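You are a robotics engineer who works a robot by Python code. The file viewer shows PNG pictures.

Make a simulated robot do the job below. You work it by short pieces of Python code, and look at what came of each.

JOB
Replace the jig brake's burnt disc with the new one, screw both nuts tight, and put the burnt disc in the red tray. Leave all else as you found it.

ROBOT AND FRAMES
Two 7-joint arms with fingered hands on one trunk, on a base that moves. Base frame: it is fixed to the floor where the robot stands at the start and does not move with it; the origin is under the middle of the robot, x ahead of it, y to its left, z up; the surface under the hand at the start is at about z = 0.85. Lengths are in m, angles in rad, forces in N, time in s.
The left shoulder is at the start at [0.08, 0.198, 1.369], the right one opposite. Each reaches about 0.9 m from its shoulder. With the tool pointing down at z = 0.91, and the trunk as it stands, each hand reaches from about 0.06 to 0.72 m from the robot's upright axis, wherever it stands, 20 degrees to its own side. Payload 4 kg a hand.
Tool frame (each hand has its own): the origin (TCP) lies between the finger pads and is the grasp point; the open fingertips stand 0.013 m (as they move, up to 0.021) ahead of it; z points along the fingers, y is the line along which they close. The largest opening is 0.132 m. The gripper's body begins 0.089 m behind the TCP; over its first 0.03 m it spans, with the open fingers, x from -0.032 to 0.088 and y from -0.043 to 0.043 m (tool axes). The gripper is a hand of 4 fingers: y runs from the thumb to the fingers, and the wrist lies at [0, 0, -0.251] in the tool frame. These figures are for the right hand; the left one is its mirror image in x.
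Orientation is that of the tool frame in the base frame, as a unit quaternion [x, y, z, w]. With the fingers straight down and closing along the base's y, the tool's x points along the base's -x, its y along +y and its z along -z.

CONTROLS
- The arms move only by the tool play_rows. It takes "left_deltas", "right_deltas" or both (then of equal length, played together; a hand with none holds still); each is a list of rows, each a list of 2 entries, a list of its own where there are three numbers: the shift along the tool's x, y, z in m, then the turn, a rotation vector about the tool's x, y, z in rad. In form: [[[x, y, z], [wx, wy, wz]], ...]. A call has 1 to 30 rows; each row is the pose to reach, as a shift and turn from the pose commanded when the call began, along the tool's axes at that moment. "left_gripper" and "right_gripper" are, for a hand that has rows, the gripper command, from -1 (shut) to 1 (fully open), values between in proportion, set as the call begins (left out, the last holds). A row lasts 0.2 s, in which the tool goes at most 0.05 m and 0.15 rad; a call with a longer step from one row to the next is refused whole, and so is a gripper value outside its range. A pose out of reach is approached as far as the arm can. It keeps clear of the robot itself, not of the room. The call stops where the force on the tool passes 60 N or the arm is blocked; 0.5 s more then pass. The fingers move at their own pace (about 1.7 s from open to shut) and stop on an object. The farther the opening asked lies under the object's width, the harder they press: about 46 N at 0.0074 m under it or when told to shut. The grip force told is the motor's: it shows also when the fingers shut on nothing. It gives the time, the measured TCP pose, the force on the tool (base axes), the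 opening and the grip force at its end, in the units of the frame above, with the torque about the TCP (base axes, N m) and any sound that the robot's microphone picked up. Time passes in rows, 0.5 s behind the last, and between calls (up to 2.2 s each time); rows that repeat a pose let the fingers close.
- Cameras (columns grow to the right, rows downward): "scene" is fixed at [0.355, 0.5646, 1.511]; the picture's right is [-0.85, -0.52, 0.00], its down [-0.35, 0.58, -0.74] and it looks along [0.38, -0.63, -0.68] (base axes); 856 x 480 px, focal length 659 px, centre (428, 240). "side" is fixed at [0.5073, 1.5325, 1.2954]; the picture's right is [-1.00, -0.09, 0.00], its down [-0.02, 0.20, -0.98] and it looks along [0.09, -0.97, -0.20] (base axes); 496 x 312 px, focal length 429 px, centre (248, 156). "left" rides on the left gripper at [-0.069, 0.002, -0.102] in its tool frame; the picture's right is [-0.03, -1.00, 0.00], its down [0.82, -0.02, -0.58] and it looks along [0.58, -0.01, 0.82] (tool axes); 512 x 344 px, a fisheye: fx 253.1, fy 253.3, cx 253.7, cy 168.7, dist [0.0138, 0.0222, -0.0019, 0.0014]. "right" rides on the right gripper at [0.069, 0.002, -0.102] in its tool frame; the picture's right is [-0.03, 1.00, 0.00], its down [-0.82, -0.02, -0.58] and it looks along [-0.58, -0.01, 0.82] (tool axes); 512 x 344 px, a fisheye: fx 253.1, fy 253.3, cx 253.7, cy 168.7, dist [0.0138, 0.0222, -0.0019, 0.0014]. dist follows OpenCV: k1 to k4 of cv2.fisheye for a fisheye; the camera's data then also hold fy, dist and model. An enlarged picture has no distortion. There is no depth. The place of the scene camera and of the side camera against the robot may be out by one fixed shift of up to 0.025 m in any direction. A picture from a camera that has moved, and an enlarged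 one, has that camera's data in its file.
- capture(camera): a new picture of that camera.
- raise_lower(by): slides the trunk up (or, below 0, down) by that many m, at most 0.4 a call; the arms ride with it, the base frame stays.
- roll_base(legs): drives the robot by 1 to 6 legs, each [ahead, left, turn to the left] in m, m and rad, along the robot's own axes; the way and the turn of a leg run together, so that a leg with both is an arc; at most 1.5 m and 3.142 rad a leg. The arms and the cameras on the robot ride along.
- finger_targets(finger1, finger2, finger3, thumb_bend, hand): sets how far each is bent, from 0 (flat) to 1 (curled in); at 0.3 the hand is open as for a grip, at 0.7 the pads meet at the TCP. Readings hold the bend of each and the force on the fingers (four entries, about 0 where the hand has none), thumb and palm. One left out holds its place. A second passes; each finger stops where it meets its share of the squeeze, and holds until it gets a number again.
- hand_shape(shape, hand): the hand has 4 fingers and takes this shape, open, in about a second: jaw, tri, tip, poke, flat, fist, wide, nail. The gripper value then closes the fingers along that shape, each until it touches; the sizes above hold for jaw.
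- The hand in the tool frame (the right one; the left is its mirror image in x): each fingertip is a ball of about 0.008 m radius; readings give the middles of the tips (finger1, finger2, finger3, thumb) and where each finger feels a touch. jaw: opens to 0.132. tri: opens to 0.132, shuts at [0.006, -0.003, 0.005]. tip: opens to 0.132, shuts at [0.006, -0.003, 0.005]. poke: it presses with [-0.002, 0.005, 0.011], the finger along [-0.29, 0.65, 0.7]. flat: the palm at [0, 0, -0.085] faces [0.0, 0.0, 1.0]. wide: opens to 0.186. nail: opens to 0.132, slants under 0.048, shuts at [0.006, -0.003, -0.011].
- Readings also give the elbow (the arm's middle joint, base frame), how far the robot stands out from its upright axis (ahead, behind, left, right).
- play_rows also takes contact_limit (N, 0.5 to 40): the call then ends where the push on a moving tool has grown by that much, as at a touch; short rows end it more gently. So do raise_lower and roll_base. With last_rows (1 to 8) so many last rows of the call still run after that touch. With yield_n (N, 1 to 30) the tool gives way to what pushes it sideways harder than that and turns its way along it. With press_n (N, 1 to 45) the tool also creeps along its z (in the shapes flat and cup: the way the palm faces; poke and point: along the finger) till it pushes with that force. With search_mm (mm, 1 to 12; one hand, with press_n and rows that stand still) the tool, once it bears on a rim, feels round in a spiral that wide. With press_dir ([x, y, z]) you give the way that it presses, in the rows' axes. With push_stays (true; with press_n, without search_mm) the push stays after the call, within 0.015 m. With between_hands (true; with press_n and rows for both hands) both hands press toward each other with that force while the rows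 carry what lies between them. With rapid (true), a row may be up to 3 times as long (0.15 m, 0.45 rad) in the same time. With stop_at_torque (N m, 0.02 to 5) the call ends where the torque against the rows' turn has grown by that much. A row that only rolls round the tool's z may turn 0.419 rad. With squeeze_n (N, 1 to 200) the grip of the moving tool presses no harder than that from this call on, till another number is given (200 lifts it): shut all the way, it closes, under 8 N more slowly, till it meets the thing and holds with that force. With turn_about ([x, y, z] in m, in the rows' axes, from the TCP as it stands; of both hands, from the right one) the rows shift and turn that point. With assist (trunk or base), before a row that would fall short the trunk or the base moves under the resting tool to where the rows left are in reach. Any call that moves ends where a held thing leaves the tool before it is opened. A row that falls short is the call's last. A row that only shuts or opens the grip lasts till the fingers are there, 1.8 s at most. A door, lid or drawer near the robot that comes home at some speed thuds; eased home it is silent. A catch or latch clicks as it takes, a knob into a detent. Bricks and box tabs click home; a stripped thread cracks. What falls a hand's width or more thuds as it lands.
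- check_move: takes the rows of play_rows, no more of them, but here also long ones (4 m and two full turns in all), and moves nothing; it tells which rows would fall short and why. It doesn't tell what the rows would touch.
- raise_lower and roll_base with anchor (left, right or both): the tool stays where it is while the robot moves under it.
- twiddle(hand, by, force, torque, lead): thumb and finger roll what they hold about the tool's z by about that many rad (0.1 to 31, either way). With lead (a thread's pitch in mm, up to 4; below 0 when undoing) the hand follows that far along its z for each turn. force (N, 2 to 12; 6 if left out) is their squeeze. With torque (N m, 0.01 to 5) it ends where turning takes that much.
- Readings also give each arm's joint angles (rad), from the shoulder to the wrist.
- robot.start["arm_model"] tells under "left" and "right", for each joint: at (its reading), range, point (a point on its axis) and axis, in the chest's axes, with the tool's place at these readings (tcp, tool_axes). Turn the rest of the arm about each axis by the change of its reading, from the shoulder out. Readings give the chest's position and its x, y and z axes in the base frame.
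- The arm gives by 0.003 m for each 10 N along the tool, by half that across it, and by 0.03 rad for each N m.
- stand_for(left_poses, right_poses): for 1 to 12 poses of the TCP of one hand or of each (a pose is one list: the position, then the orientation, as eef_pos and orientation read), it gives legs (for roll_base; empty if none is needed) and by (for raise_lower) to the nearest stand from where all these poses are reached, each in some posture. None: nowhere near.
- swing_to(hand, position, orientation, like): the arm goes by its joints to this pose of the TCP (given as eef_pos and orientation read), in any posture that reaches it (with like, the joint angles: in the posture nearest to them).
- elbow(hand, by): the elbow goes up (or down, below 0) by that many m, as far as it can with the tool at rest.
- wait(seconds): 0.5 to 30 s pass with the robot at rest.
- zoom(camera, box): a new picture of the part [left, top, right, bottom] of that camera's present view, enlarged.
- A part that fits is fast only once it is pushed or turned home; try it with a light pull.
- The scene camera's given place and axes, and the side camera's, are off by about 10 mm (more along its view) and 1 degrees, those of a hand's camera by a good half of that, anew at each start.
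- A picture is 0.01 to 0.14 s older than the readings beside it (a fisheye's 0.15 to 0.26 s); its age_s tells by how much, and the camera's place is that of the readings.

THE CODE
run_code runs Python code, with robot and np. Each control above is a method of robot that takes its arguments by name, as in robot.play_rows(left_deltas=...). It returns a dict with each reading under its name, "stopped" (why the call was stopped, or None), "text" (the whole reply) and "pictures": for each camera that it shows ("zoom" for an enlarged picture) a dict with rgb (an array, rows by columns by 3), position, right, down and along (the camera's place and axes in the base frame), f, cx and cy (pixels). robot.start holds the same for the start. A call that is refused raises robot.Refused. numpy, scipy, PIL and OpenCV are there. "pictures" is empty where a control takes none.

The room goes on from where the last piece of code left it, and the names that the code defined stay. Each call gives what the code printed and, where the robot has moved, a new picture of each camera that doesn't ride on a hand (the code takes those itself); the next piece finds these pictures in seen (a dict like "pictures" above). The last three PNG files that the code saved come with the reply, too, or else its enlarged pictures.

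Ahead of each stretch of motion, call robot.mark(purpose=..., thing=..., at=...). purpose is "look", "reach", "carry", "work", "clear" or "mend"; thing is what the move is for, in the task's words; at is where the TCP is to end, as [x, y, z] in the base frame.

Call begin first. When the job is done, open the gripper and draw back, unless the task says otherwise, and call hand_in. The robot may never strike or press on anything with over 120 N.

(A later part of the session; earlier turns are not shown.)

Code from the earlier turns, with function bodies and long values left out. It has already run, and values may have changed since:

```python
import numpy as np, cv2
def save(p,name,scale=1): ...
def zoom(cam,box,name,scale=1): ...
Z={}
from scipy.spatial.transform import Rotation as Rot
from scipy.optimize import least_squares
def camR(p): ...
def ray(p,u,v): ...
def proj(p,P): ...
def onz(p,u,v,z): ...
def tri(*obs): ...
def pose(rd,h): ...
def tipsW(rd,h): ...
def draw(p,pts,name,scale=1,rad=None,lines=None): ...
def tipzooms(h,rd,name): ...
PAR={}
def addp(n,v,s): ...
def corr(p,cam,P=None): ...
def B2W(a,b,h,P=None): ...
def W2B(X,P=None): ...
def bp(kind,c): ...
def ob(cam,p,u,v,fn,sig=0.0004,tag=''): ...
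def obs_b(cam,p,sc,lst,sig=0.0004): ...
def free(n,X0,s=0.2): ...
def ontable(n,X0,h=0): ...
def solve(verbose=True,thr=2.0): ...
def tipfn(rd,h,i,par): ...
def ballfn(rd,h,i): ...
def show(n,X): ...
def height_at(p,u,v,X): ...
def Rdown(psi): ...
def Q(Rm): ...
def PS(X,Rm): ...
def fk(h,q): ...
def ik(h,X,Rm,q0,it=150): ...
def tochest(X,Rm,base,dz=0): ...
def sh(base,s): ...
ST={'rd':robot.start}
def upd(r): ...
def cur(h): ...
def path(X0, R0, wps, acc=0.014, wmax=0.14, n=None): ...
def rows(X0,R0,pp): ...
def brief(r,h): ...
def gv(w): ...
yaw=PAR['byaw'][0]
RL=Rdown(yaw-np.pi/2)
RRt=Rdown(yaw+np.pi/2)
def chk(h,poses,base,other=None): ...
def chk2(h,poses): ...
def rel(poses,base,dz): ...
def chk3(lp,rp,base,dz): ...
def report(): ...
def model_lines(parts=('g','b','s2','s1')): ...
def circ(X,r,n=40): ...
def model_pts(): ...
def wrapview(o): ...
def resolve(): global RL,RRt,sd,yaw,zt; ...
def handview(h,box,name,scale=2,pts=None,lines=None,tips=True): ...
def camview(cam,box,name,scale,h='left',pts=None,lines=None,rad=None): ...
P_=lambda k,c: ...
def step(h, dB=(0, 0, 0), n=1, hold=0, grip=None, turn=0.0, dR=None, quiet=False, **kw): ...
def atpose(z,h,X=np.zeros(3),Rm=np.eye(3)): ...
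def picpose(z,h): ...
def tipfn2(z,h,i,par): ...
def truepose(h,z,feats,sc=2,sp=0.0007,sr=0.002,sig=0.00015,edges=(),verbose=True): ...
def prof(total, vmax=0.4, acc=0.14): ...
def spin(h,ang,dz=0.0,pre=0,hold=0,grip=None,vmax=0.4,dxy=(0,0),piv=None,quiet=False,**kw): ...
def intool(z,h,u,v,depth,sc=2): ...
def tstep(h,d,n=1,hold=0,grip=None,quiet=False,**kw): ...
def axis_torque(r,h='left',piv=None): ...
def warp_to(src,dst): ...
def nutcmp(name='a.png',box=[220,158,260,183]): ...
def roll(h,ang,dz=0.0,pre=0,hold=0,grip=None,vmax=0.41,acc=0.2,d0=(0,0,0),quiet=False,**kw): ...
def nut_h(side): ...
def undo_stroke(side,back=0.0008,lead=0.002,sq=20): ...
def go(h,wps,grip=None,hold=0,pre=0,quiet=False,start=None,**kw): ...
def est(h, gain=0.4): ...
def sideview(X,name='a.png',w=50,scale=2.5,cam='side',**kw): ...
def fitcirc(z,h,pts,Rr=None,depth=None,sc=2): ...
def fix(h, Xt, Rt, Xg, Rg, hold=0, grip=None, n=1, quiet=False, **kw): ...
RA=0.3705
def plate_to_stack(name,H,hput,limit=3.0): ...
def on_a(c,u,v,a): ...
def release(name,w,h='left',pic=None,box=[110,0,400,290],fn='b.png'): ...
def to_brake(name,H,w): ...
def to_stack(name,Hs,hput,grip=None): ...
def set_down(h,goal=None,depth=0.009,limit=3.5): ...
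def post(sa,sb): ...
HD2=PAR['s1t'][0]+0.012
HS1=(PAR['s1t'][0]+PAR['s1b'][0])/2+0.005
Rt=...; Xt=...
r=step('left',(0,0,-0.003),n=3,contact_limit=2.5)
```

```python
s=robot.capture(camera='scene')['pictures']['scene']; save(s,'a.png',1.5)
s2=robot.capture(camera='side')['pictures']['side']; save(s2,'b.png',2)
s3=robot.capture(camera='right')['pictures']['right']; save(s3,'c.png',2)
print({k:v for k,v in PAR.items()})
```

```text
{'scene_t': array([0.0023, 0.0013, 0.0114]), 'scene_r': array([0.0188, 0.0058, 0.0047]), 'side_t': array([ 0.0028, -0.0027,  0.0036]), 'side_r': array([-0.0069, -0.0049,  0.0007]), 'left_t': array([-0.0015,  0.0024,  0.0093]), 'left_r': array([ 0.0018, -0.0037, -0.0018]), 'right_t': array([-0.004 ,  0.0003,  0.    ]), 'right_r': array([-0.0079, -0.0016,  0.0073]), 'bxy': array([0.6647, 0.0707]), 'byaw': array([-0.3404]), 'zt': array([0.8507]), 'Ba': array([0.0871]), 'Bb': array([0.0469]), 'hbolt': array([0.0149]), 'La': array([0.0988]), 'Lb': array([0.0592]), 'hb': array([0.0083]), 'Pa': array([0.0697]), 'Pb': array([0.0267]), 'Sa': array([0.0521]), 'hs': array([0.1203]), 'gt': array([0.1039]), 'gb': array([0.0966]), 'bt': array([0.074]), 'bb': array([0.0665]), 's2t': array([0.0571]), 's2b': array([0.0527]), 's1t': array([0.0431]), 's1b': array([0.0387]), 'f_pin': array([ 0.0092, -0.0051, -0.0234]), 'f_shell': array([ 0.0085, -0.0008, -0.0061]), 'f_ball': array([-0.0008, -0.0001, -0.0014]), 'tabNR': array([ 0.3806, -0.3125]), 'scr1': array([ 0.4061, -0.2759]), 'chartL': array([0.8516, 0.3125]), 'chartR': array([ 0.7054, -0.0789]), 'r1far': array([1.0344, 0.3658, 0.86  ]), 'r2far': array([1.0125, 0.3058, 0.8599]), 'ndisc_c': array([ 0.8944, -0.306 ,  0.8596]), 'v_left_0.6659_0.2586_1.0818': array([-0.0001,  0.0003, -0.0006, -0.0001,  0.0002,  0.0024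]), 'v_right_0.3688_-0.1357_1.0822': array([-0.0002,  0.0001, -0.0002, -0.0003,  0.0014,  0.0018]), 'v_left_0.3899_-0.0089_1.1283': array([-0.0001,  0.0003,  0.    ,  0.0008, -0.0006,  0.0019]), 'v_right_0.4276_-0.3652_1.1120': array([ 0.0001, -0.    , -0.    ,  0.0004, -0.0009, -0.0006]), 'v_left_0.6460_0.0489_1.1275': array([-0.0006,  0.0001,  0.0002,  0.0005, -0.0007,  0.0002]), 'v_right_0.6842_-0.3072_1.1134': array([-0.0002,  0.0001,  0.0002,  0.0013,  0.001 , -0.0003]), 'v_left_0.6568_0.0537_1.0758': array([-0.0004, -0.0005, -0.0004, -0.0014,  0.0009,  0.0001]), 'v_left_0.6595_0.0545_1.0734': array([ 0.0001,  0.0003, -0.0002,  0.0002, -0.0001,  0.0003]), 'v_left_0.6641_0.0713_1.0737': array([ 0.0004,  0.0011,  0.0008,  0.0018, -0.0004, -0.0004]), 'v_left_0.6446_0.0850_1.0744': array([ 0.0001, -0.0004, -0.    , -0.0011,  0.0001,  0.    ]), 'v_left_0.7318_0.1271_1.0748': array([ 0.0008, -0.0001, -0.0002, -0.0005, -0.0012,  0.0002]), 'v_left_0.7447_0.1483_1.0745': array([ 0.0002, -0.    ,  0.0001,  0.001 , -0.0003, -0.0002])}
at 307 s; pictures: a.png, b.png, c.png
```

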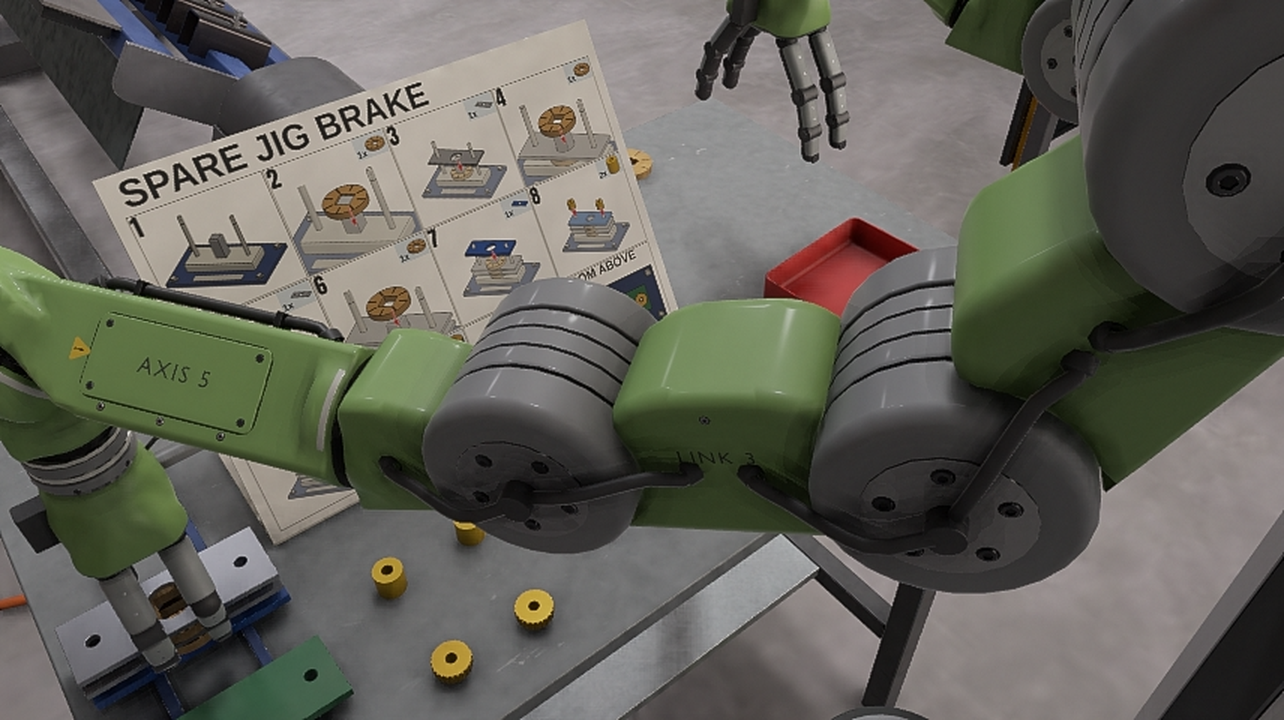

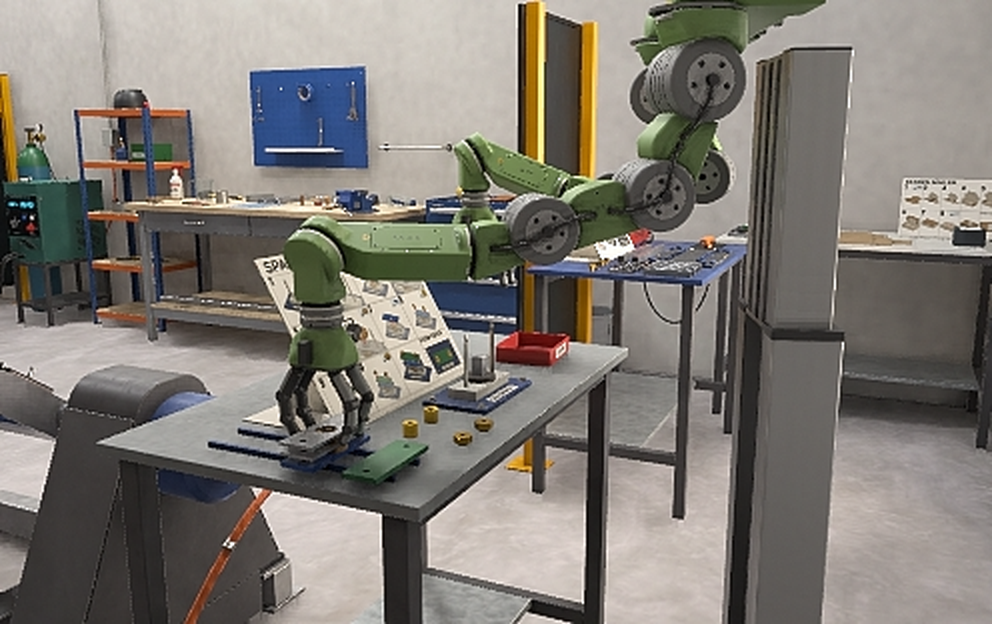

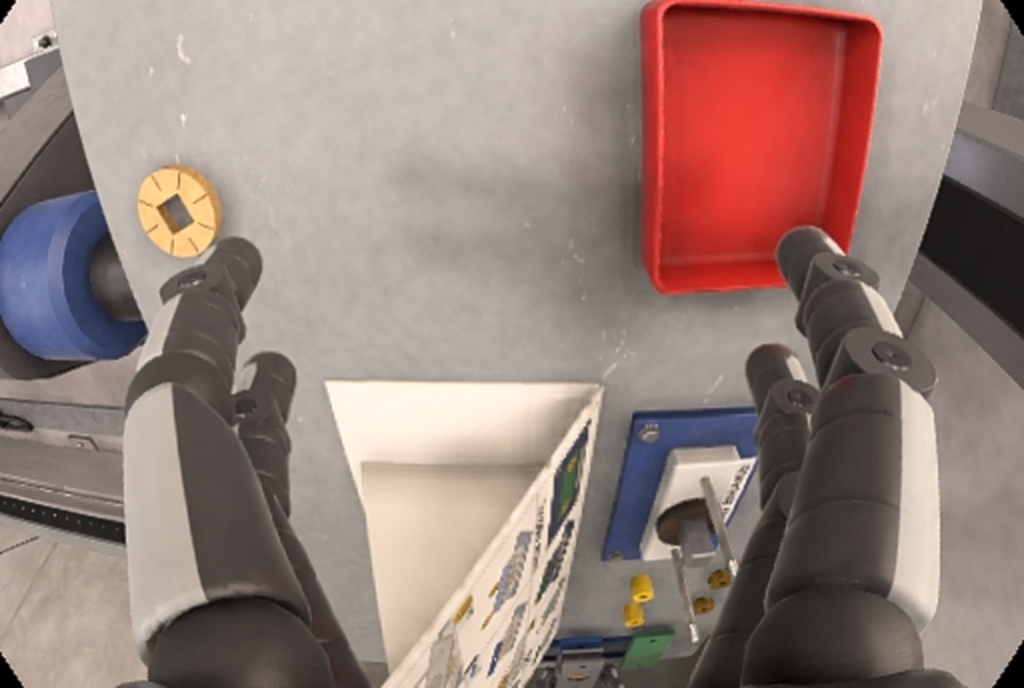

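```python
X0,R0=cur('right'); print(W2B(X0), ST['rd']['right_elbow'] if 'right_elbow' in ST['rd'] else [k for k in ST['rd']])
def chk(h,wps,start=None):
    X0,R0=start or cur(h); pp=path(X0,R0,wps); t=robot.check_move(**{h+'_deltas':rows(X0,R0,pp)})['text']; print(len(pp),t); return pp
def chk2(h,poses):
    X0,R0=cur(h); t=robot.check_move(**{h+'_deltas':rows(X0,R0,poses)})['text']; print(t)
pp=chk('right',[(B2W(-0.16,0.04,0.16),RRt,0.04,0.05),(B2W(0,0,0.155),RRt,0.04,0.025),(B2W(0,0,0.0405),RRt,0.018,0)])
chk2('right',[(B2W(-0.16,0.04,0.16),RRt),(B2W(0,0,0.155),RRt),(B2W(0,0,0.0405),RRt),(B2W(0,0,0.155),RRt),(B2W(-0.14,0.01,0.155),RRt),(B2W(-0.275,0.025,0.11),RRt),(B2W(-0.275,0.025,0.015),RRt)])
```

```text
[-0.2802  0.1438  0.1614] [0.417, -0.167, 1.189]
18 every row is in reach
right fingertips at the last pose, as now bent (base frame): [[0.589, 0.077, 0.886], [0.601, 0.111, 0.886], [0.74, 0.062, 0.886], [0.728, 0.028, 0.886]]
right hand would fall short: row 6, 7 (row 6: the arm would meet the robot's body; short by 0.033 m and 0.0 rad; another posture of the arm reaches the last pose; with assist the robot looks for a place from which the rows are in reach)
right fingertips at the last pose, as now bent (base frame): [[0.521, -0.191, 0.86], [0.533, -0.157, 0.86], [0.673, -0.206, 0.86], [0.661, -0.24, 0.86]]
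at 307 s; pictures: scene, side
```

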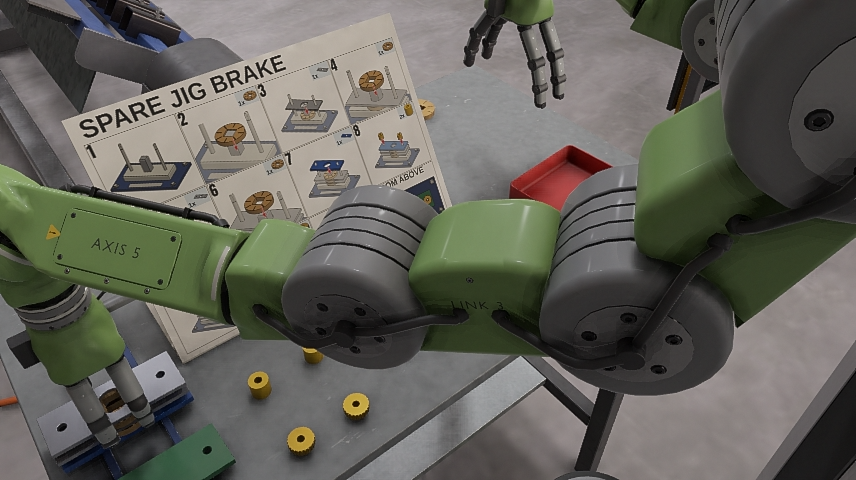

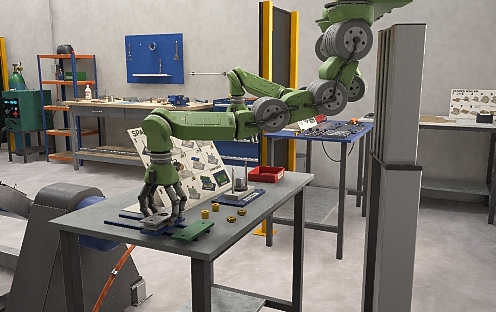

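```python
pre=[(B2W(-0.16,0.04,0.16),RRt),(B2W(0,0,0.155),RRt),(B2W(0,0,0.0405),RRt),(B2W(0,0,0.155),RRt)]
def t2(h,poses):
    X0,R0=cur(h); t=robot.check_move(**{h+'_deltas':rows(X0,R0,poses)})['text']; return t.split('\n')[0][:200]
for (a,b) in [(-0.275,0.025),(-0.30,0.025),(-0.33,0.025),(-0.30,0.032)]:
  for dpsi in (0,0.34,-0.3):
    Rt=Rdown(yaw+np.pi/2+dpsi)
    print(a,b,dpsi,t2('right',pre+[(B2W(-0.14,0.03,0.15),RRt),(B2W(a,b,0.075),Rt),(B2W(a,b,0.04),Rt),(B2W(a,b,0.015),Rt)]))
print(robot.start['arm_model']['right'])
print({k:ST['rd'][k] for k in ST['rd'] if 'chest' in k or 'joint' in k or 'elbow' in k})
```

```text
-0.275 0.025 0 right hand would fall short: row 6 (row 6: the arm would meet the robot's body; short by 0.035 m and 0.0 rad; another posture of the arm reaches the last pose; with assist the robot looks for a place 
-0.275 0.025 0.34 right hand would fall short: row 6 (row 6: the arm would meet the robot's body; short by 0.037 m and 0.087 rad; another posture of the arm reaches the last pose; with assist the robot looks for a plac
-0.275 0.025 -0.3 right hand would fall short: row 6 (row 6: the arm would meet the robot's body; short by 0.035 m and 0.07 rad; another posture of the arm reaches the last pose; with assist the robot looks for a place
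-0.3 0.025 0 right hand would fall short: row 6 (row 6: the arm would meet the robot's body; short by 0.062 m and 0.0 rad; another posture of the arm reaches the last pose; with assist the robot looks for a place 
-0.3 0.025 0.34 right hand would fall short: row 6 (row 6: the arm would meet the robot's body; short by 0.063 m and 0.122 rad; another posture of the arm reaches the last pose; with assist the robot looks for a plac
-0.3 0.025 -0.3 right hand would fall short: row 6 (row 6: the arm would meet the robot's body; short by 0.062 m and 0.105 rad; another posture of the arm reaches the last pose; with assist the robot looks for a plac
-0.33 0.025 0 right hand would fall short: row 6, 7, 8 (row 6: the arm would meet the robot's body; short by 0.093 m and 0.0 rad; another posture of the arm reaches the last pose; with assist the robot looks for a 
-0.33 0.025 0.34 right hand would fall short: row 6, 7, 8 (row 6: the arm would meet the robot's body; short by 0.093 m and 0.157 rad; another posture of the arm reaches the last pose; with assist the robot looks for 
-0.33 0.025 -0.3 right hand would fall short: row 6 (row 6: the arm would meet the robot's body; short by 0.093 m and 0.14 rad; another posture of the arm reaches the last pose; with assist the robot looks for a place
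-0.3 0.032 0 right hand would fall short: row 6 (row 6: the arm would meet the robot's body; short by 0.063 m and 0.0 rad; another posture of the arm reaches the last pose; with assist the robot looks for a place 
-0.3 0.032 0.34 right hand would fall short: row 6 (row 6: the arm would meet the robot's body; short by 0.063 m and 0.122 rad; another posture of the arm reaches the last pose; with assist the robot looks for a plac
-0.3 0.032 -0.3 right hand would fall short: row 6 (row 6: the arm would meet the robot's body; short by 0.063 m and 0.105 rad; another posture of the arm reaches the last pose; with assist the robot looks for a plac
{'at': [-0.16581, -0.42586, 1.20166, 1.28631, 1.84551, 2.86129, 0.44052], 'range': [[-1.8675, 1.8675], [-1.15192, 2.16421], [-0.45379, 1.65806], [0.03491, 2.56563], [-2.86234, 2.86234], [-2.86234, 2.86234], [-3.00197, 3.00197]], 'point': [[0.0763, -0.198, 0.1003], [0.0766, -0.198, 0.0003], [0.0085, -0.2094, -0.1528], [0.1501, -0.1857, -0.2471], [0.2518, -0.1687, -0.2326], [0.432, -0.1385, -0.1343], [0.4322, -0.1385, -0.2043]], 'axis': [[0.0025, 0.0003, -1.0], [0.1651, -0.9863, 0.0001], [0.1651, -0.9863, 0.0001], [0.1651, -0.9863, 0.0001], [0.8685, 0.1454, 0.4739], [0.7852, 0.3695, -0.497], [0.0039, 0.0003, -1.0]], 'slides': [False, False, False, False, False, False, False], 'tcp': [0.4329, -0.1384, -0.3856], 'tool_axes': [[-1.0, -0.0001, -0.0039], [-0.0001, 1.0, 0.0003], [0.0039, 0.0003, -1.0]]}
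{'left_joint angles': [0.278, 0.356, 0.735, 0.518, 0.642, -1.965, 0.023], 'left_elbow': [0.5518, 0.3169, 1.1756], 'right_joint angles': [0.272, -0.517, 1.639, 0.81, 2.159, 2.501, -0.92], 'right_elbow': [0.417, -0.167, 1.189], 'chest position': [0.2598, 0.0554, 1.3759], 'chest axes': [[1.0, 0.003, -0.0023], [-0.003, 1.0, -0.0002], [0.0023, 0.0002, 1.0]], "left joints allow a turn about the tool's z of": [3.142, -2.967], "right joints allow a turn about the tool's z of": [4.189, -2.094]}
at 307 s; pictures: scene, side
```

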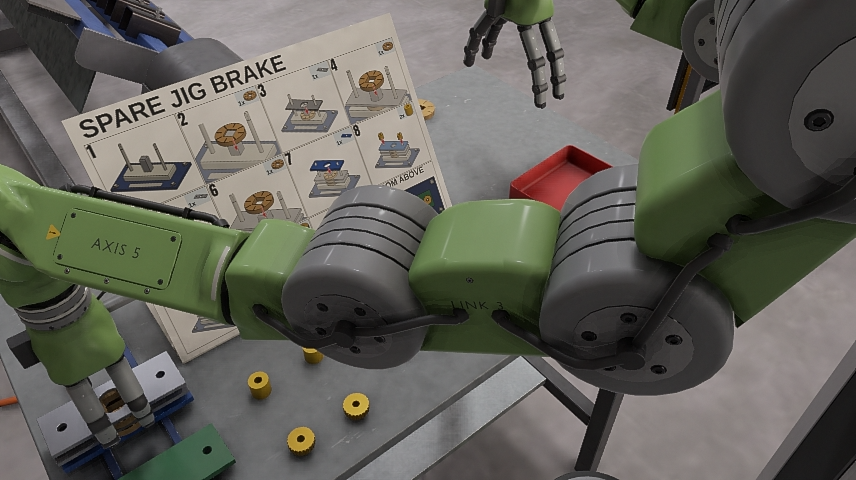

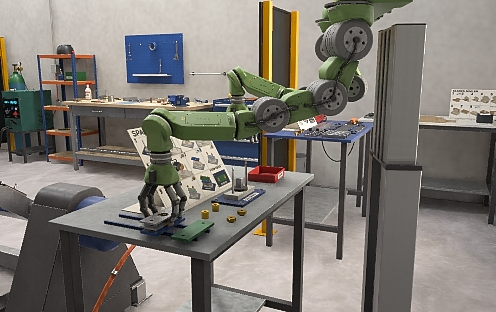

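```python
for mid in [[(-0.10,0.01,0.15),(-0.19,0.025,0.06),(-0.275,0.025,0.055),(-0.275,0.025,0.015)],
            [(-0.10,0.02,0.15),(-0.19,0.045,0.06),(-0.275,0.03,0.055),(-0.275,0.03,0.015)],
            [(-0.10,0.02,0.15),(-0.19,0.045,0.06),(-0.265,0.03,0.05),(-0.265,0.03,0.015)],
            [(-0.10,0.02,0.15),(-0.2,0.08,0.10),(-0.28,0.08,0.055),(-0.28,0.03,0.05),(-0.28,0.03,0.015)],
            ]:
    print(mid,t2('right',pre+[(B2W(*m),RRt) for m in mid]))
for h_ in (0.15,0.12,0.09,0.06,0.03):
    print(h_,[('ok' if 'every' in t2('right',[(B2W(a,0.12,h_),RRt),(B2W(a,0.025,h_),RRt)]) else 'X') for a in (-0.15,-0.2,-0.25,-0.275,-0.3,-0.33)])
```

```text
[(-0.1, 0.01, 0.15), (-0.19, 0.025, 0.06), (-0.275, 0.025, 0.055), (-0.275, 0.025, 0.015)] right hand would fall short: row 7 (row 7: the arm would meet the robot's body; short by 0.031 m and 0.0 rad; another posture of the arm reaches the last pose; with assist the robot looks for a place 
[(-0.1, 0.02, 0.15), (-0.19, 0.045, 0.06), (-0.275, 0.03, 0.055), (-0.275, 0.03, 0.015)] right hand would fall short: row 7 (row 7: the arm would meet the robot's body; short by 0.032 m and 0.0 rad; another posture of the arm reaches the last pose; with assist the robot looks for a place 
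[(-0.1, 0.02, 0.15), (-0.19, 0.045, 0.06), (-0.265, 0.03, 0.05), (-0.265, 0.03, 0.015)] right hand would fall short: row 7 (row 7: the arm would meet the robot's body; short by 0.019 m and 0.0 rad; another posture of the arm reaches the last pose; with assist the robot looks for a place 
[(-0.1, 0.02, 0.15), (-0.2, 0.08, 0.1), (-0.28, 0.08, 0.055), (-0.28, 0.03, 0.05), (-0.28, 0.03, 0.015)] right hand would fall short: row 8 (row 8: the arm would meet the robot's body; short by 0.015 m and 0.0 rad; another posture of the arm reaches the last pose; with assist the robot looks for a place 
0.15 ['ok', 'ok', 'X', 'X', 'X', 'X']
0.12 ['ok', 'ok', 'X', 'X', 'X', 'X']
0.09 ['ok', 'ok', 'X', 'X', 'X', 'X']
0.06 ['ok', 'ok', 'ok', 'ok', 'ok', 'X']
0.03 ['ok', 'ok', 'ok', 'ok', 'ok', 'ok']
at 307 s; pictures: scene, side
```

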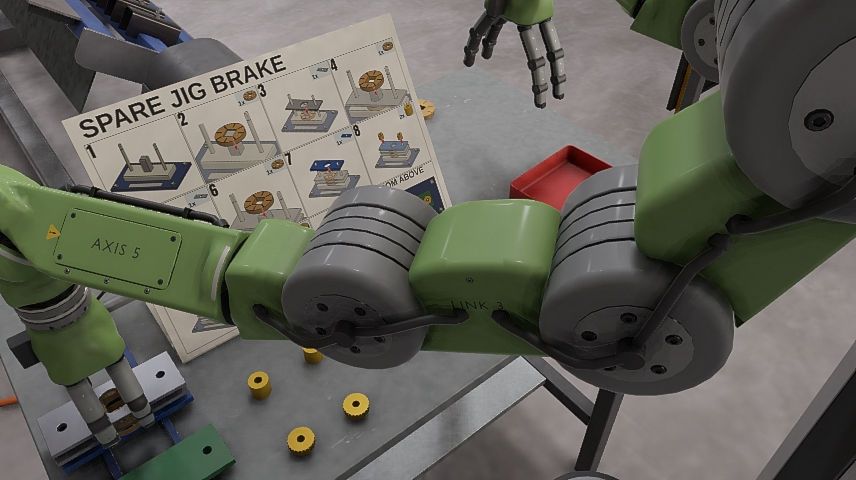

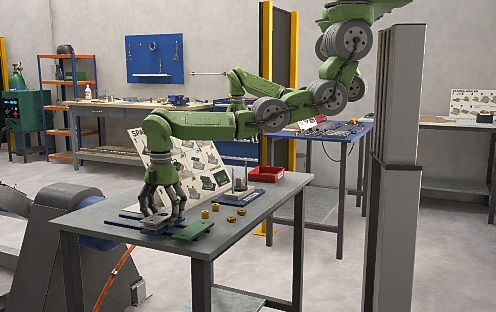

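```python
def tilt(R,th): return Rot.from_euler('y',th).as_matrix()@R
for th in (0.05,0.1,0.15):
  for th2 in (0,0.04):
    ps=pre+[(B2W(-0.11,0.015,0.15),RRt),(B2W(-0.2,0.025,0.085),tilt(RRt,th)),(B2W(-0.28,0.025,0.06),tilt(RRt,th)),(B2W(-0.28,0.025,0.03),tilt(RRt,th/2+th2/2)),(B2W(-0.28,0.025,0.015),tilt(RRt,th2))]
    print(th,th2,t2('right',ps))
```

```text
0.05 0 right hand would fall short: row 7 (row 7: the arm would meet the robot's body; short by 0.036 m and 0.0 rad; another posture of the arm reaches the last pose; with assist the robot looks for a place 
0.05 0.04 right hand would fall short: row 7 (row 7: the arm would meet the robot's body; short by 0.036 m and 0.0 rad; another posture of the arm reaches the last pose; with assist the robot looks for a place 
0.1 0 right hand would fall short: row 7 (row 7: the arm would meet the robot's body; short by 0.031 m and 0.0 rad; another posture of the arm reaches the last pose; with assist the robot looks for a place 
0.1 0.04 right hand would fall short: row 7 (row 7: the arm would meet the robot's body; short by 0.031 m and 0.0 rad; another posture of the arm reaches the last pose; with assist the robot looks for a place 
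0.15 0 right hand would fall short: row 7 (row 7: the arm would meet the robot's body; short by 0.031 m and 0.0 rad; another posture of the arm reaches the last pose; with assist the robot looks for a place 
0.15 0.04 right hand would fall short: row 7 (row 7: the arm would meet the robot's body; short by 0.031 m and 0.0 rad; another posture of the arm reaches the last pose; with assist the robot looks for a place
at 307 s; pictures: scene, side
```

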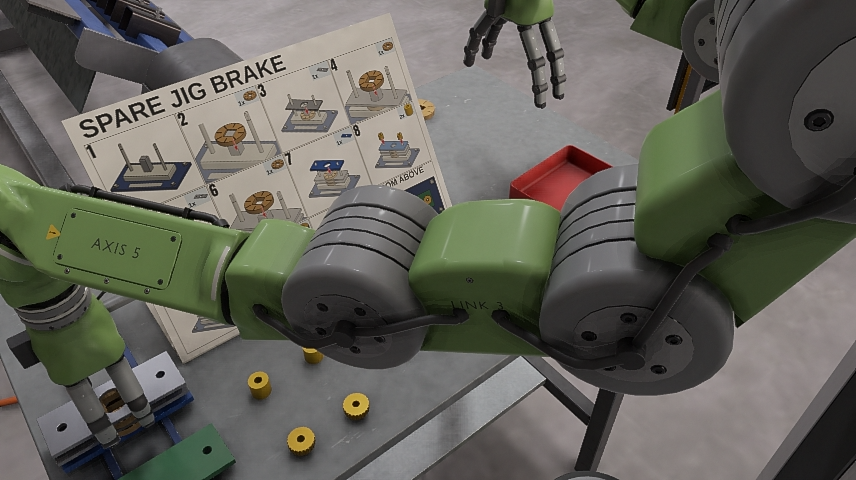

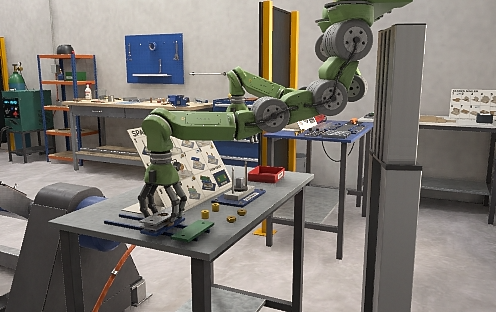

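```python
AM=robot.start['arm_model']
def FK(h,q,full=False):
    m=AM[h]; Rc=np.array(ST['rd']['chest axes']).T; pc=np.array(ST['rd']['chest position'])
    R=np.eye(3); t=np.zeros(3); P=[]
    for i in range(7):
        p=np.array(m['point'][i]); ax=np.array(m['axis'][i]); P.append(pc+Rc@(R@p+t))
        Ri=Rot.from_rotvec(ax/np.linalg.norm(ax)*(q[i]-m['at'][i])).as_matrix()
        t=R@(p-Ri@p)+t; R=R@Ri
    X=pc+Rc@(R@np.array(m['tcp'])+t); Rt=Rc@R@np.array(m['tool_axes']).T
    return (X,Rt,np.array(P)) if full else (X,Rt)
q0=np.array(ST['rd']['right_joint angles']); X,Rt,P=FK('right',q0,True); print(X,cur('right')[0]); print(P)
def IK(h,Xg,Rg,q0,j=None,val=None):
    rg=np.array(AM[h]['range'])
    def rr(q):
        X,Rt=FK(h,q); o=[(X-Xg)*10,Rot.from_matrix(Rt@Rg.T).as_rotvec()]
        o.append([(q[j]-val)*1] if j is not None else (q-q0)*1e-3); return np.concatenate(o)
    s=least_squares(rr,np.clip(q0,rg[:,0]+1e-4,rg[:,1]-1e-4),bounds=(rg[:,0],rg[:,1])); return s.x,np.abs(s.fun).max()
for B in [(0,0,0.155),(0,0,0.04),(-0.2,0.025,0.15),(-0.25,0.025,0.09),(-0.28,0.025,0.06),(-0.28,0.025,0.015)]:
    print(B)
    for j3 in (1.65,1.4,1.1,0.8,0.5,0.2):
        q,e=IK('right',B2W(*B),RRt,q0,2,j3); P=FK('right',q,True)[2]
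        print('  ',q.round(2),round(e,3),'J3',P[2].round(3),'J4',P[3].round(3))
```

```text
[ 0.7061 -0.2434  1.0125] [ 0.7067 -0.2414  1.0121]
[[ 0.3369 -0.1424  1.4761]
 [ 0.337  -0.1424  1.3761]
 [ 0.2569 -0.1203  1.2301]
 [ 0.4179 -0.1646  1.1897]
 [ 0.5183 -0.1923  1.1905]
 [ 0.7054 -0.2439  1.2638]
 [ 0.7055 -0.2438  1.1938]]
(0, 0, 0.155)
   [-0.57 -0.49  1.65  0.73  2.21  2.43 -0.02] 0.0 J3 [ 0.271 -0.185  1.228] J4 [ 0.413 -0.093  1.194]
   [-0.57 -0.38  1.4   0.99  2.02  2.67 -0.21] 0.0 J3 [ 0.284 -0.177  1.22 ] J4 [ 0.42  -0.089  1.162]
   [-0.57 -0.3   1.12  1.29  1.84  2.86 -0.38] 0.043 J3 [ 0.296 -0.169  1.215] J4 [ 0.42  -0.088  1.128]
   [-0.57 -0.23  0.85  1.59  1.84  2.86 -0.38] 0.122 J3 [ 0.305 -0.163  1.212] J4 [ 0.412 -0.094  1.097]
   [-0.57 -0.12  0.55  1.85  1.84  2.86 -0.38] 0.184 J3 [ 0.32  -0.153  1.209] J4 [ 0.407 -0.097  1.072]
   [-0.57  0.02  0.24  2.08  1.84  2.86 -0.38] 0.227 J3 [ 0.34  -0.141  1.208] J4 [ 0.404 -0.099  1.055]
(0, 0, 0.04)
   [-0.57 -0.5   1.65  0.37  2.56  1.84  0.33] 0.0 J3 [ 0.27  -0.186  1.228] J4 [ 0.411 -0.094  1.193]
   [-0.57 -0.45  1.4   0.69  2.47  2.01  0.25] 0.0 J3 [ 0.275 -0.182  1.225] J4 [ 0.407 -0.097  1.156]
   [-0.57 -0.35  1.1   1.    2.37  2.19  0.14] 0.0 J3 [ 0.289 -0.173  1.218] J4 [ 0.408 -0.096  1.12 ]
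   [-0.57 -0.21  0.8   1.26  2.27  2.35  0.04] 0.0 J3 [ 0.307 -0.162  1.212] J4 [ 0.411 -0.094  1.092]
   [-0.57 -0.07  0.5   1.49  2.17  2.48 -0.06] 0.0 J3 [ 0.328 -0.148  1.208] J4 [ 0.414 -0.092  1.071]
   [-0.57  0.08  0.2   1.68  2.09  2.58 -0.13] 0.0 J3 [ 0.349 -0.135  1.209] J4 [ 0.417 -0.09   1.058]
(-0.2, 0.025, 0.15)
   [-0.05 -1.    1.65  1.3   2.13  2.54 -0.62] 0.0 J3 [ 0.195 -0.15   1.286] J4 [ 0.325 -0.143  1.174]
   [-0.05 -0.82  1.4   1.48  1.85  2.85 -0.89] 0.0 J3 [ 0.214 -0.149  1.262] J4 [ 0.336 -0.142  1.141]
   [-0.05 -0.73  1.13  1.75  1.84  2.86 -0.9 ] 0.092 J3 [ 0.225 -0.149  1.251] J4 [ 0.324 -0.143  1.11 ]
   [-0.05 -0.61  0.85  1.99  1.84  2.86 -0.9 ] 0.172 J3 [ 0.241 -0.148  1.238] J4 [ 0.316 -0.144  1.084]
   [-0.05 -0.47  0.55  2.22  1.84  2.86 -0.9 ] 0.237 J3 [ 0.261 -0.147  1.226] J4 [ 0.31  -0.144  1.062]
   [-0.05 -0.31  0.23  2.42  1.84  2.86 -0.9 ] 0.282 J3 [ 0.285 -0.145  1.216] J4 [ 0.308 -0.144  1.046]
(-0.25, 0.025, 0.09)
   [ 0.12 -1.13  1.65  1.22  2.39  2.16 -0.53] 0.0 J3 [ 0.186 -0.125  1.304] J4 [ 0.3   -0.138  1.177]
   [ 0.12 -0.96  1.4   1.41  2.27  2.34 -0.65] 0.0 J3 [ 0.2   -0.127  1.28 ] J4 [ 0.304 -0.138  1.143]
   [ 0.12 -0.76  1.1   1.63  2.09  2.58 -0.82] 0.0 J3 [ 0.222 -0.129  1.254] J4 [ 0.311 -0.139  1.108]
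   [ 0.12 -0.57  0.8   1.83  1.84  2.86 -1.07] 0.003 J3 [ 0.247 -0.132  1.235] J4 [ 0.32  -0.14   1.079]
   [ 0.12 -0.45  0.51  2.06  1.84  2.86 -1.07] 0.064 J3 [ 0.265 -0.134  1.225] J4 [ 0.312 -0.139  1.059]
   [ 0.12 -0.31  0.21  2.26  1.84  2.86 -1.07] 0.107 J3 [ 0.287 -0.137  1.216] J4 [ 0.307 -0.139  1.045]
(-0.28, 0.025, 0.06)
   [ 0.23 -1.15  1.65  1.14  2.47  2.01 -0.55] 0.002 J3 [ 0.187 -0.108  1.308] J4 [ 0.296 -0.133  1.177]
   [ 0.23 -1.    1.4   1.34  2.38  2.17 -0.64] 0.0 J3 [ 0.199 -0.111  1.285] J4 [ 0.296 -0.133  1.145]
   [ 0.23 -0.81  1.1   1.57  2.26  2.37 -0.77] 0.0 J3 [ 0.219 -0.115  1.26 ] J4 [ 0.3   -0.134  1.11 ]
   [ 0.23 -0.62  0.8   1.78  2.11  2.56 -0.92] 0.0 J3 [ 0.242 -0.121  1.239] J4 [ 0.306 -0.135  1.081]
   [ 0.23 -0.44  0.5   1.97  1.94  2.76 -1.09] 0.0 J3 [ 0.268 -0.126  1.224] J4 [ 0.313 -0.137  1.059]
   [ 0.23 -0.28  0.2   2.16  1.84  2.86 -1.18] 0.018 J3 [ 0.291 -0.132  1.215] J4 [ 0.314 -0.137  1.044]
(-0.28, 0.025, 0.015)
   [ 0.23 -1.13  1.65  0.97  2.58  1.8  -0.45] 0.0 J3 [ 0.189 -0.108  1.304] J4 [ 0.301 -0.134  1.177]
   [ 0.23 -0.99  1.4   1.19  2.51  1.95 -0.52] 0.0 J3 [ 0.2   -0.111  1.285] J4 [ 0.297 -0.133  1.144]
   [ 0.23 -0.82  1.1   1.43  2.41  2.12 -0.61] 0.0 J3 [ 0.217 -0.115  1.262] J4 [ 0.296 -0.133  1.11 ]
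   [ 0.23 -0.65  0.8   1.65  2.32  2.27 -0.7 ] 0.0 J3 [ 0.238 -0.12   1.242] J4 [ 0.297 -0.133  1.082]
   [ 0.23 -0.48  0.5   1.85  2.23  2.4  -0.79] 0.0 J3 [ 0.262 -0.125  1.227] J4 [ 0.301 -0.134  1.06 ]
   [ 0.23 -0.31  0.2   2.04  2.16  2.49 -0.86] 0.0 J3 [ 0.287 -0.131  1.216] J4 [ 0.304 -0.135  1.045]
at 307 s; pictures: none, as the robot has not moved
```

```python
def circ(c,r,h,n=48): return [B2W(c[0]+r*np.cos(t),c[1]+r*np.sin(t),h) for t in np.linspace(0,2*np.pi,n+1)]
def rect(a,b,h): return [B2W(a,b,h),B2W(a,-b,h),B2W(-a,-b,h),B2W(-a,b,h),B2W(a,b,h)]
z=handview('right',[290,190,400,300],'a.png',pts=model_pts(),lines=[circ((0,0),0.029,0.0387),rect(0.0697,0.0267,0.029)],tips=False)
z2=sideview(B2W(0,0,0.05),'b.png',w=70,scale=2.2,lines=[circ((0,0),0.029,0.0387),rect(0.0697,0.0267,0.029)])
print([k for k in Z])
```

```text
['r_disc', 'r_brake', 's_disc', 'side', 'scene', 'left', 'sc_lt', 'sc_rt', 'sd_t', 'l_t', 'r_t', 'sd_rail', 'u1', 'u2', 'u3', 'sc2', 'l1', 'r1', 'sd2', 'r1d', 'l2', 'r2', 'l3', 'l4', 'l5', 'l6', 'l7', 'l8', 'l9', 'l10', 'l11', 'l12', 'l13', 'l14', 'l15', 'l16', 'l17', 'l18', 'l19', 'l20', 'nutL_put', 'l21', 'l22', 'l23', 'l24', 'l25', 'l26', 'g0', 'g1', 'g2', 'g3', 'green_put', 's0', 's1', 's2', 'spL_put', 'spR_put', 'b0', 'b1', 'b2', 'blue_put', 'd0', 'd1', 'd3_put', 'p0', 'p1', 's2_put', 'd2_put', 's1_put', 'r3']
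at 307 s; pictures: a.png, b.png
```

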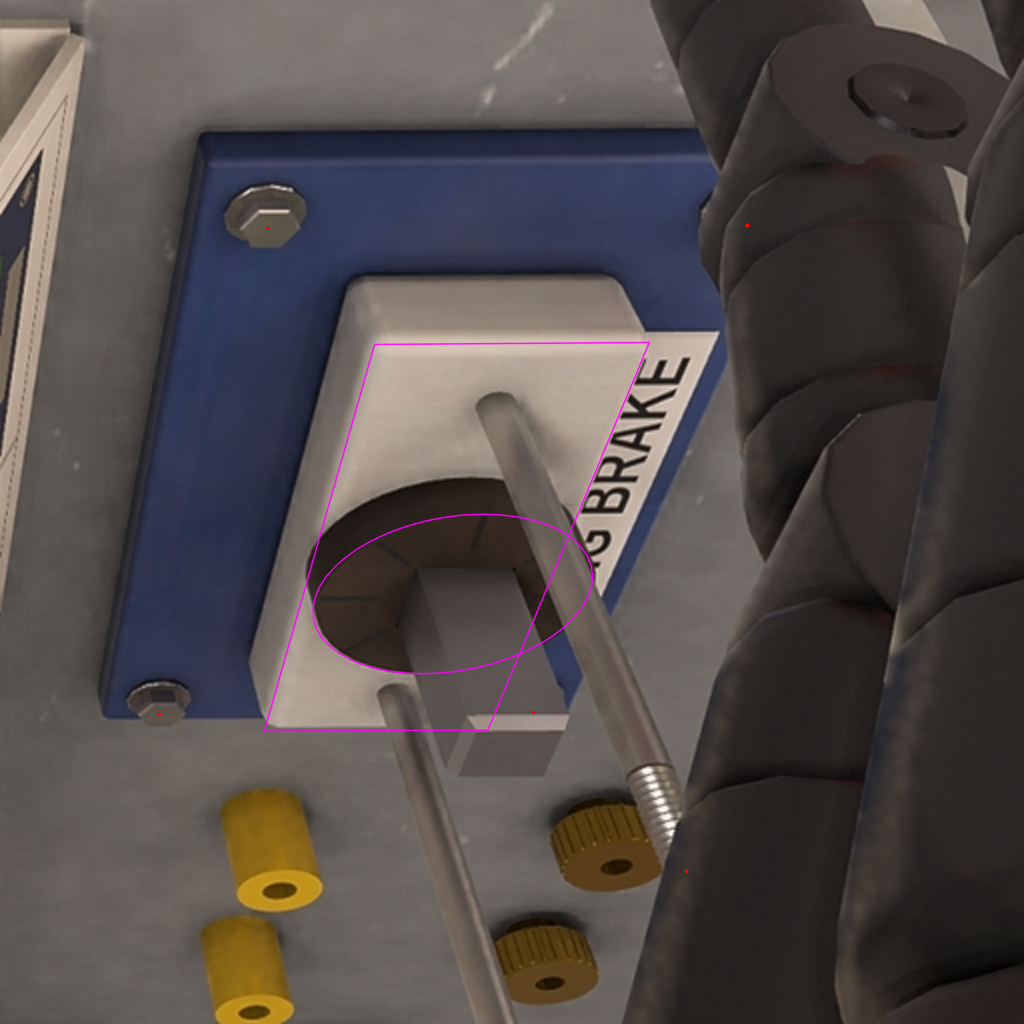

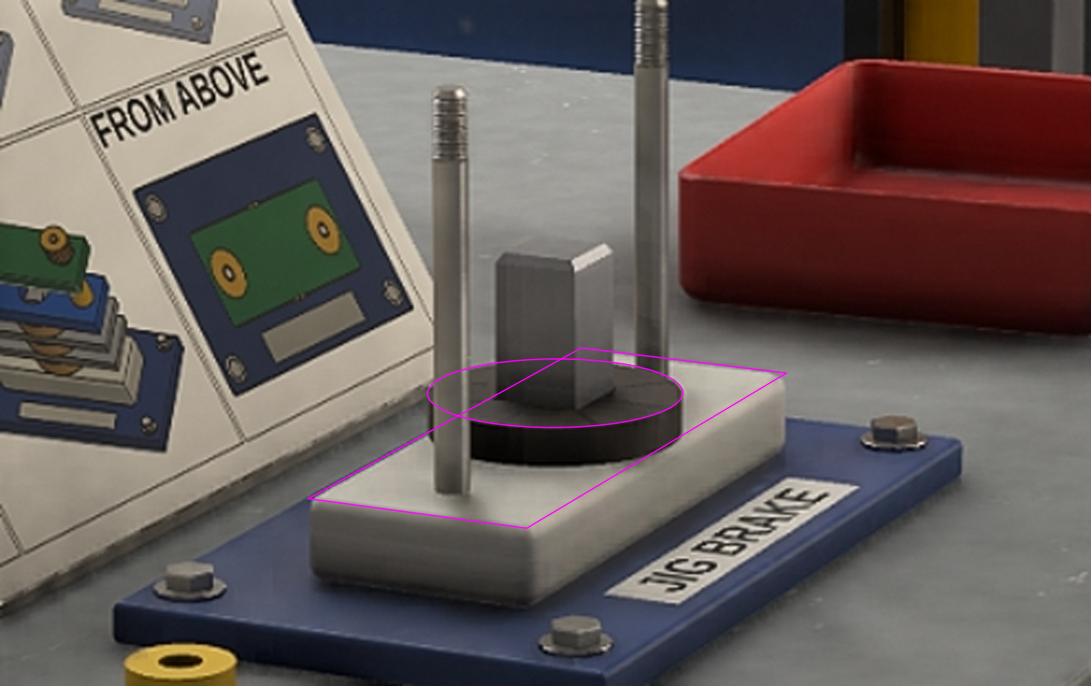

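```python
HD1=0.0412
robot.mark(purpose='reach',thing='burnt disc',at=list(map(float,B2W(0,0,HD1))))
r=go('right',[(B2W(-0.15,0.035,0.16),RRt,0.04,0.06),(B2W(0,0,0.155),RRt,0.04,0.025),(B2W(0,0,HD1+0.002),RRt,0.018,0)],grip=gv(0.068),hold=3)
print(r['right_joint angles'],r['chest position'], W2B(cur('left')[0]))
Z['rb0']=handview('right',[110,0,400,290],'a.png',pts=model_pts()+[post(i,j) for i in (-1,1) for j in (-1,1)],lines=[circ((0,0),0.029,0.0387),rect(0.0697,0.0267,0.029)])
z2=sideview(B2W(0,0,0.08),'b.png',w=90,scale=2.2)
```

```text
right t 311.3 stop None B [-0.0019 -0.0005  0.043 ] psi-yaw 1.5746 tilt [-0.0005 -0.0028] F [0.4, -0.2, -0.3] T [-0.01, 0.01, -0.02] w 0.0675 g 0.1 ff [0.1, 0.0, 0.1, 0.1, 0.0, 0.0]
   | right joints allow a turn about the tool's z of: [3.142, -3.316]
[-0.571, -0.302, 0.972, 1.141, 2.316, 2.276, 0.082] [0.2576, 0.0583, 1.377] [0.3736 0.0619 0.0457]
at 311 s; pictures: scene, side, a.png, b.png
```

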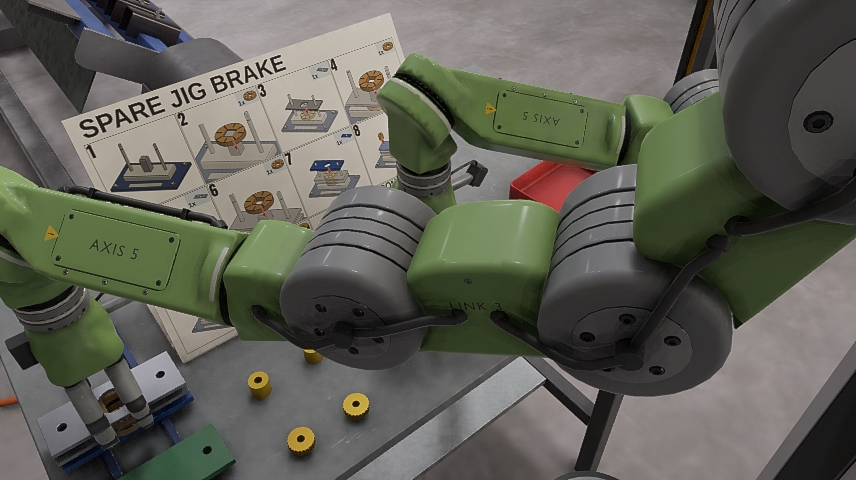

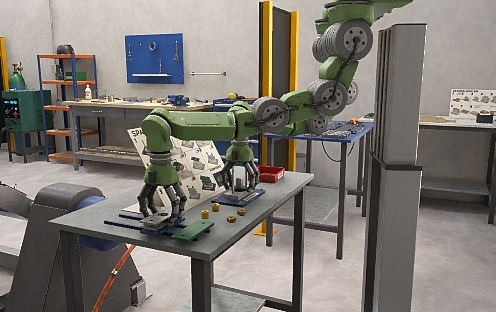

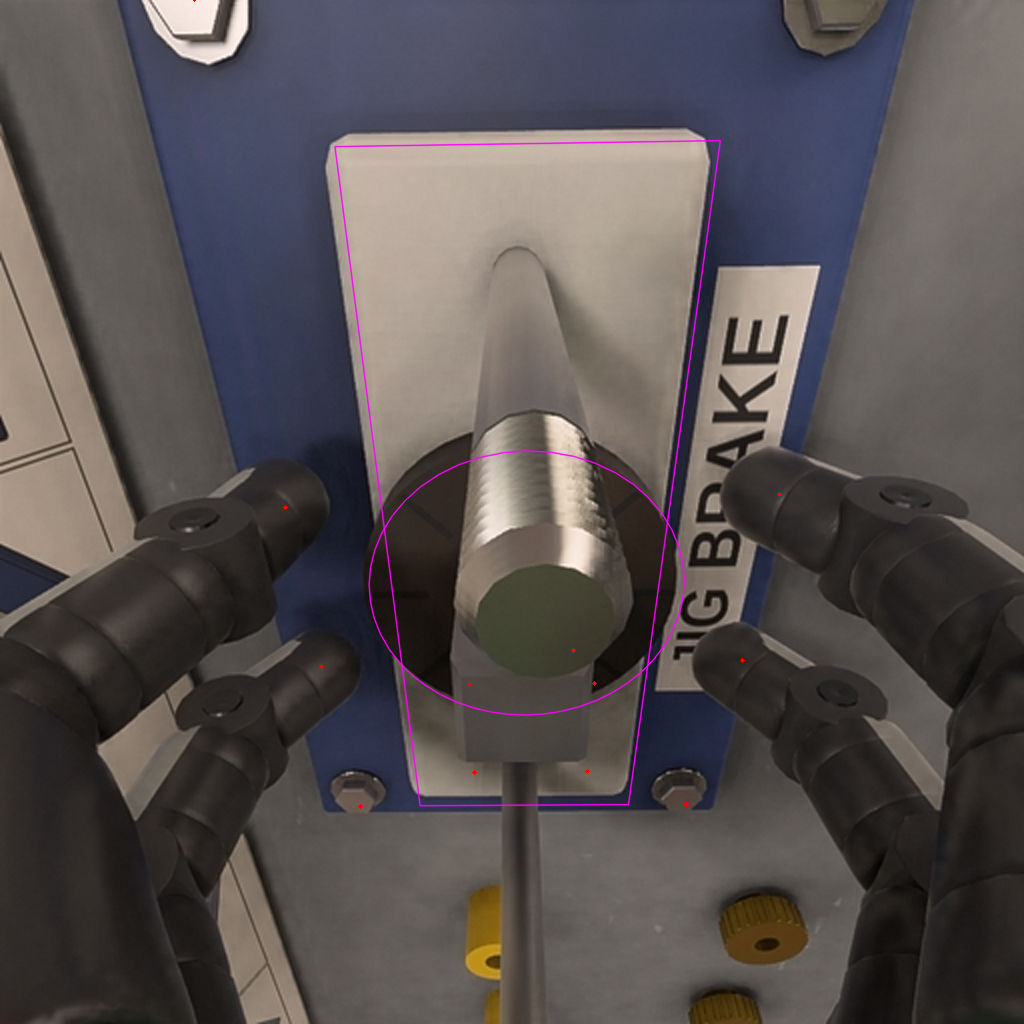

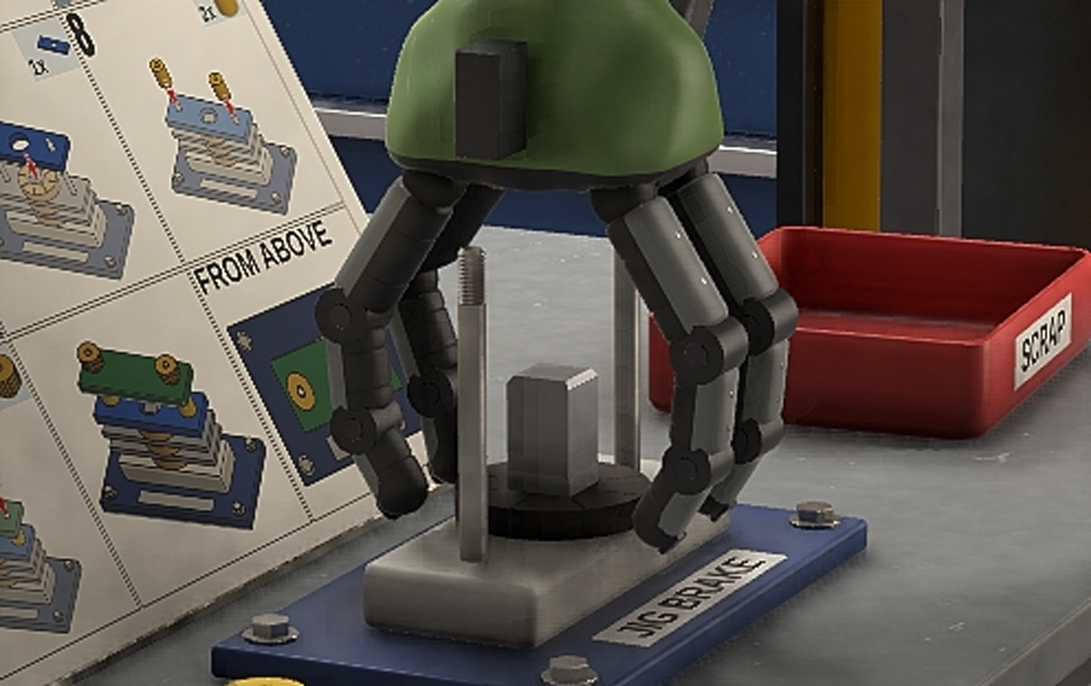

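```python
robot.mark(purpose='reach',thing='burnt disc',at=list(map(float,B2W(0,0,HD1))))
r=step('right',(0.001,0.0003,-0.0015),n=1,hold=3,grip=gv(0.040),squeeze_n=30)
print(r['text'])
Z['rb1']=handview('right',[110,0,400,290],'a.png',pts=model_pts()+[post(i,j) for i in (-1,1) for j in (-1,1)],lines=[circ((0,0),0.029,0.0387),rect(0.0697,0.0267,0.029)])
RD1=dict(ST['rd'])
Z['rb1w']=handview('right',[84,0,428,344],'b.png',pts=[],tips=False)
```

```text
right t 312.6 stop None B [-0.0003 -0.      0.041 ] psi-yaw 1.573 tilt [ 0.0012 -0.0016] F [-0.3, 0.6, 0.3] T [0.0, -0.06, -0.05] w 0.0437 g 16.7 ff [12.1, 12.8, 12.6, 0.1, 11.1, 0.1]
   | right_touch: [[0.0167, 0.0253, 0.0069], [-0.0154, 0.0258, 0.0082], [-0.0191, -0.0266, 0.0113], [0.0158, -0.0238, 0.0044]]
   | right joints allow a turn about the tool's z of: [3.142, -3.316]
time: 312.6
left_eef_pos: [0.8477, 0.4023, 0.8964]
left_orientation: [0.817, 0.577, 0.0, 0.0]
left_force: [-0.2, 0.1, 1.0]
left_mean force: [0.2, -0.21, 0.1]
left_ft_torque: [-0.01, -0.04, -0.01]
left_grip_width: 0.0653
left_grasp_force: 0.1
left_shape: tip
left_bend: [0.5, 0.5, 0.5, 0.5]
left_finger forces: [0.0, 0.0, 0.0, 0.0, 0.0, 0.0]
left_fingertips: [[-0.0175, 0.0411, 0.0052], [0.0183, 0.0402, 0.0045], [0.0185, -0.041, 0.0054], [-0.0182, -0.041, 0.0043]]
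left_joint angles: [0.279, 0.36, 0.731, 0.517, 0.642, -1.963, 0.021]
left_elbow: [0.5518, 0.3169, 1.1756]
right_eef_pos: [0.6646, 0.0704, 0.8917]
right_orientation: [-0.578, 0.816, -0.001, 0.0]
right_force: [-0.3, 0.6, 0.3]
right_mean force: [-0.05, 0.24, 0.66]
right_ft_torque: [0.0, -0.06, -0.05]
right_grip_width: 0.0437
right_grasp_force: 16.7
right_shape: jaw
right_bend: [0.58, 0.58, 0.57, 0.57]
right_finger forces: [12.1, 12.8, 12.6, 0.1, 11.1, 0.1]
right_fingertips: [[0.0187, 0.0277, 0.0045], [-0.0182, 0.0283, 0.0036], [-0.018, -0.0292, 0.0049], [0.0188, -0.0282, 0.0039]]
right_touch: [[0.0167, 0.0253, 0.0069], [-0.0154, 0.0258, 0.0082], [-0.0191, -0.0266, 0.0113], [0.0158, -0.0238, 0.0044]]
right_joint angles: [-0.571, -0.295, 0.969, 1.138, 2.318, 2.274, 0.087]
right_elbow: [0.4048, -0.0947, 1.1096]
right joints allow a turn about the tool's z of: [3.142, -3.316]
trunk travel left (down, up): [-0.786, 0.054]
robot x, y, heading: [0.2527, 0.0545, 0.001]
stands out: [0.669, 0.275, 0.402, 0.303]
chest position: [0.2574, 0.0584, 1.377]
chest axes: [[1.0, 0.0031, -0.0023], [-0.0031, 1.0, -0.0009], [0.0023, 0.0009, 1.0]]
at 313 s; pictures: scene, side, a.png, b.png
```

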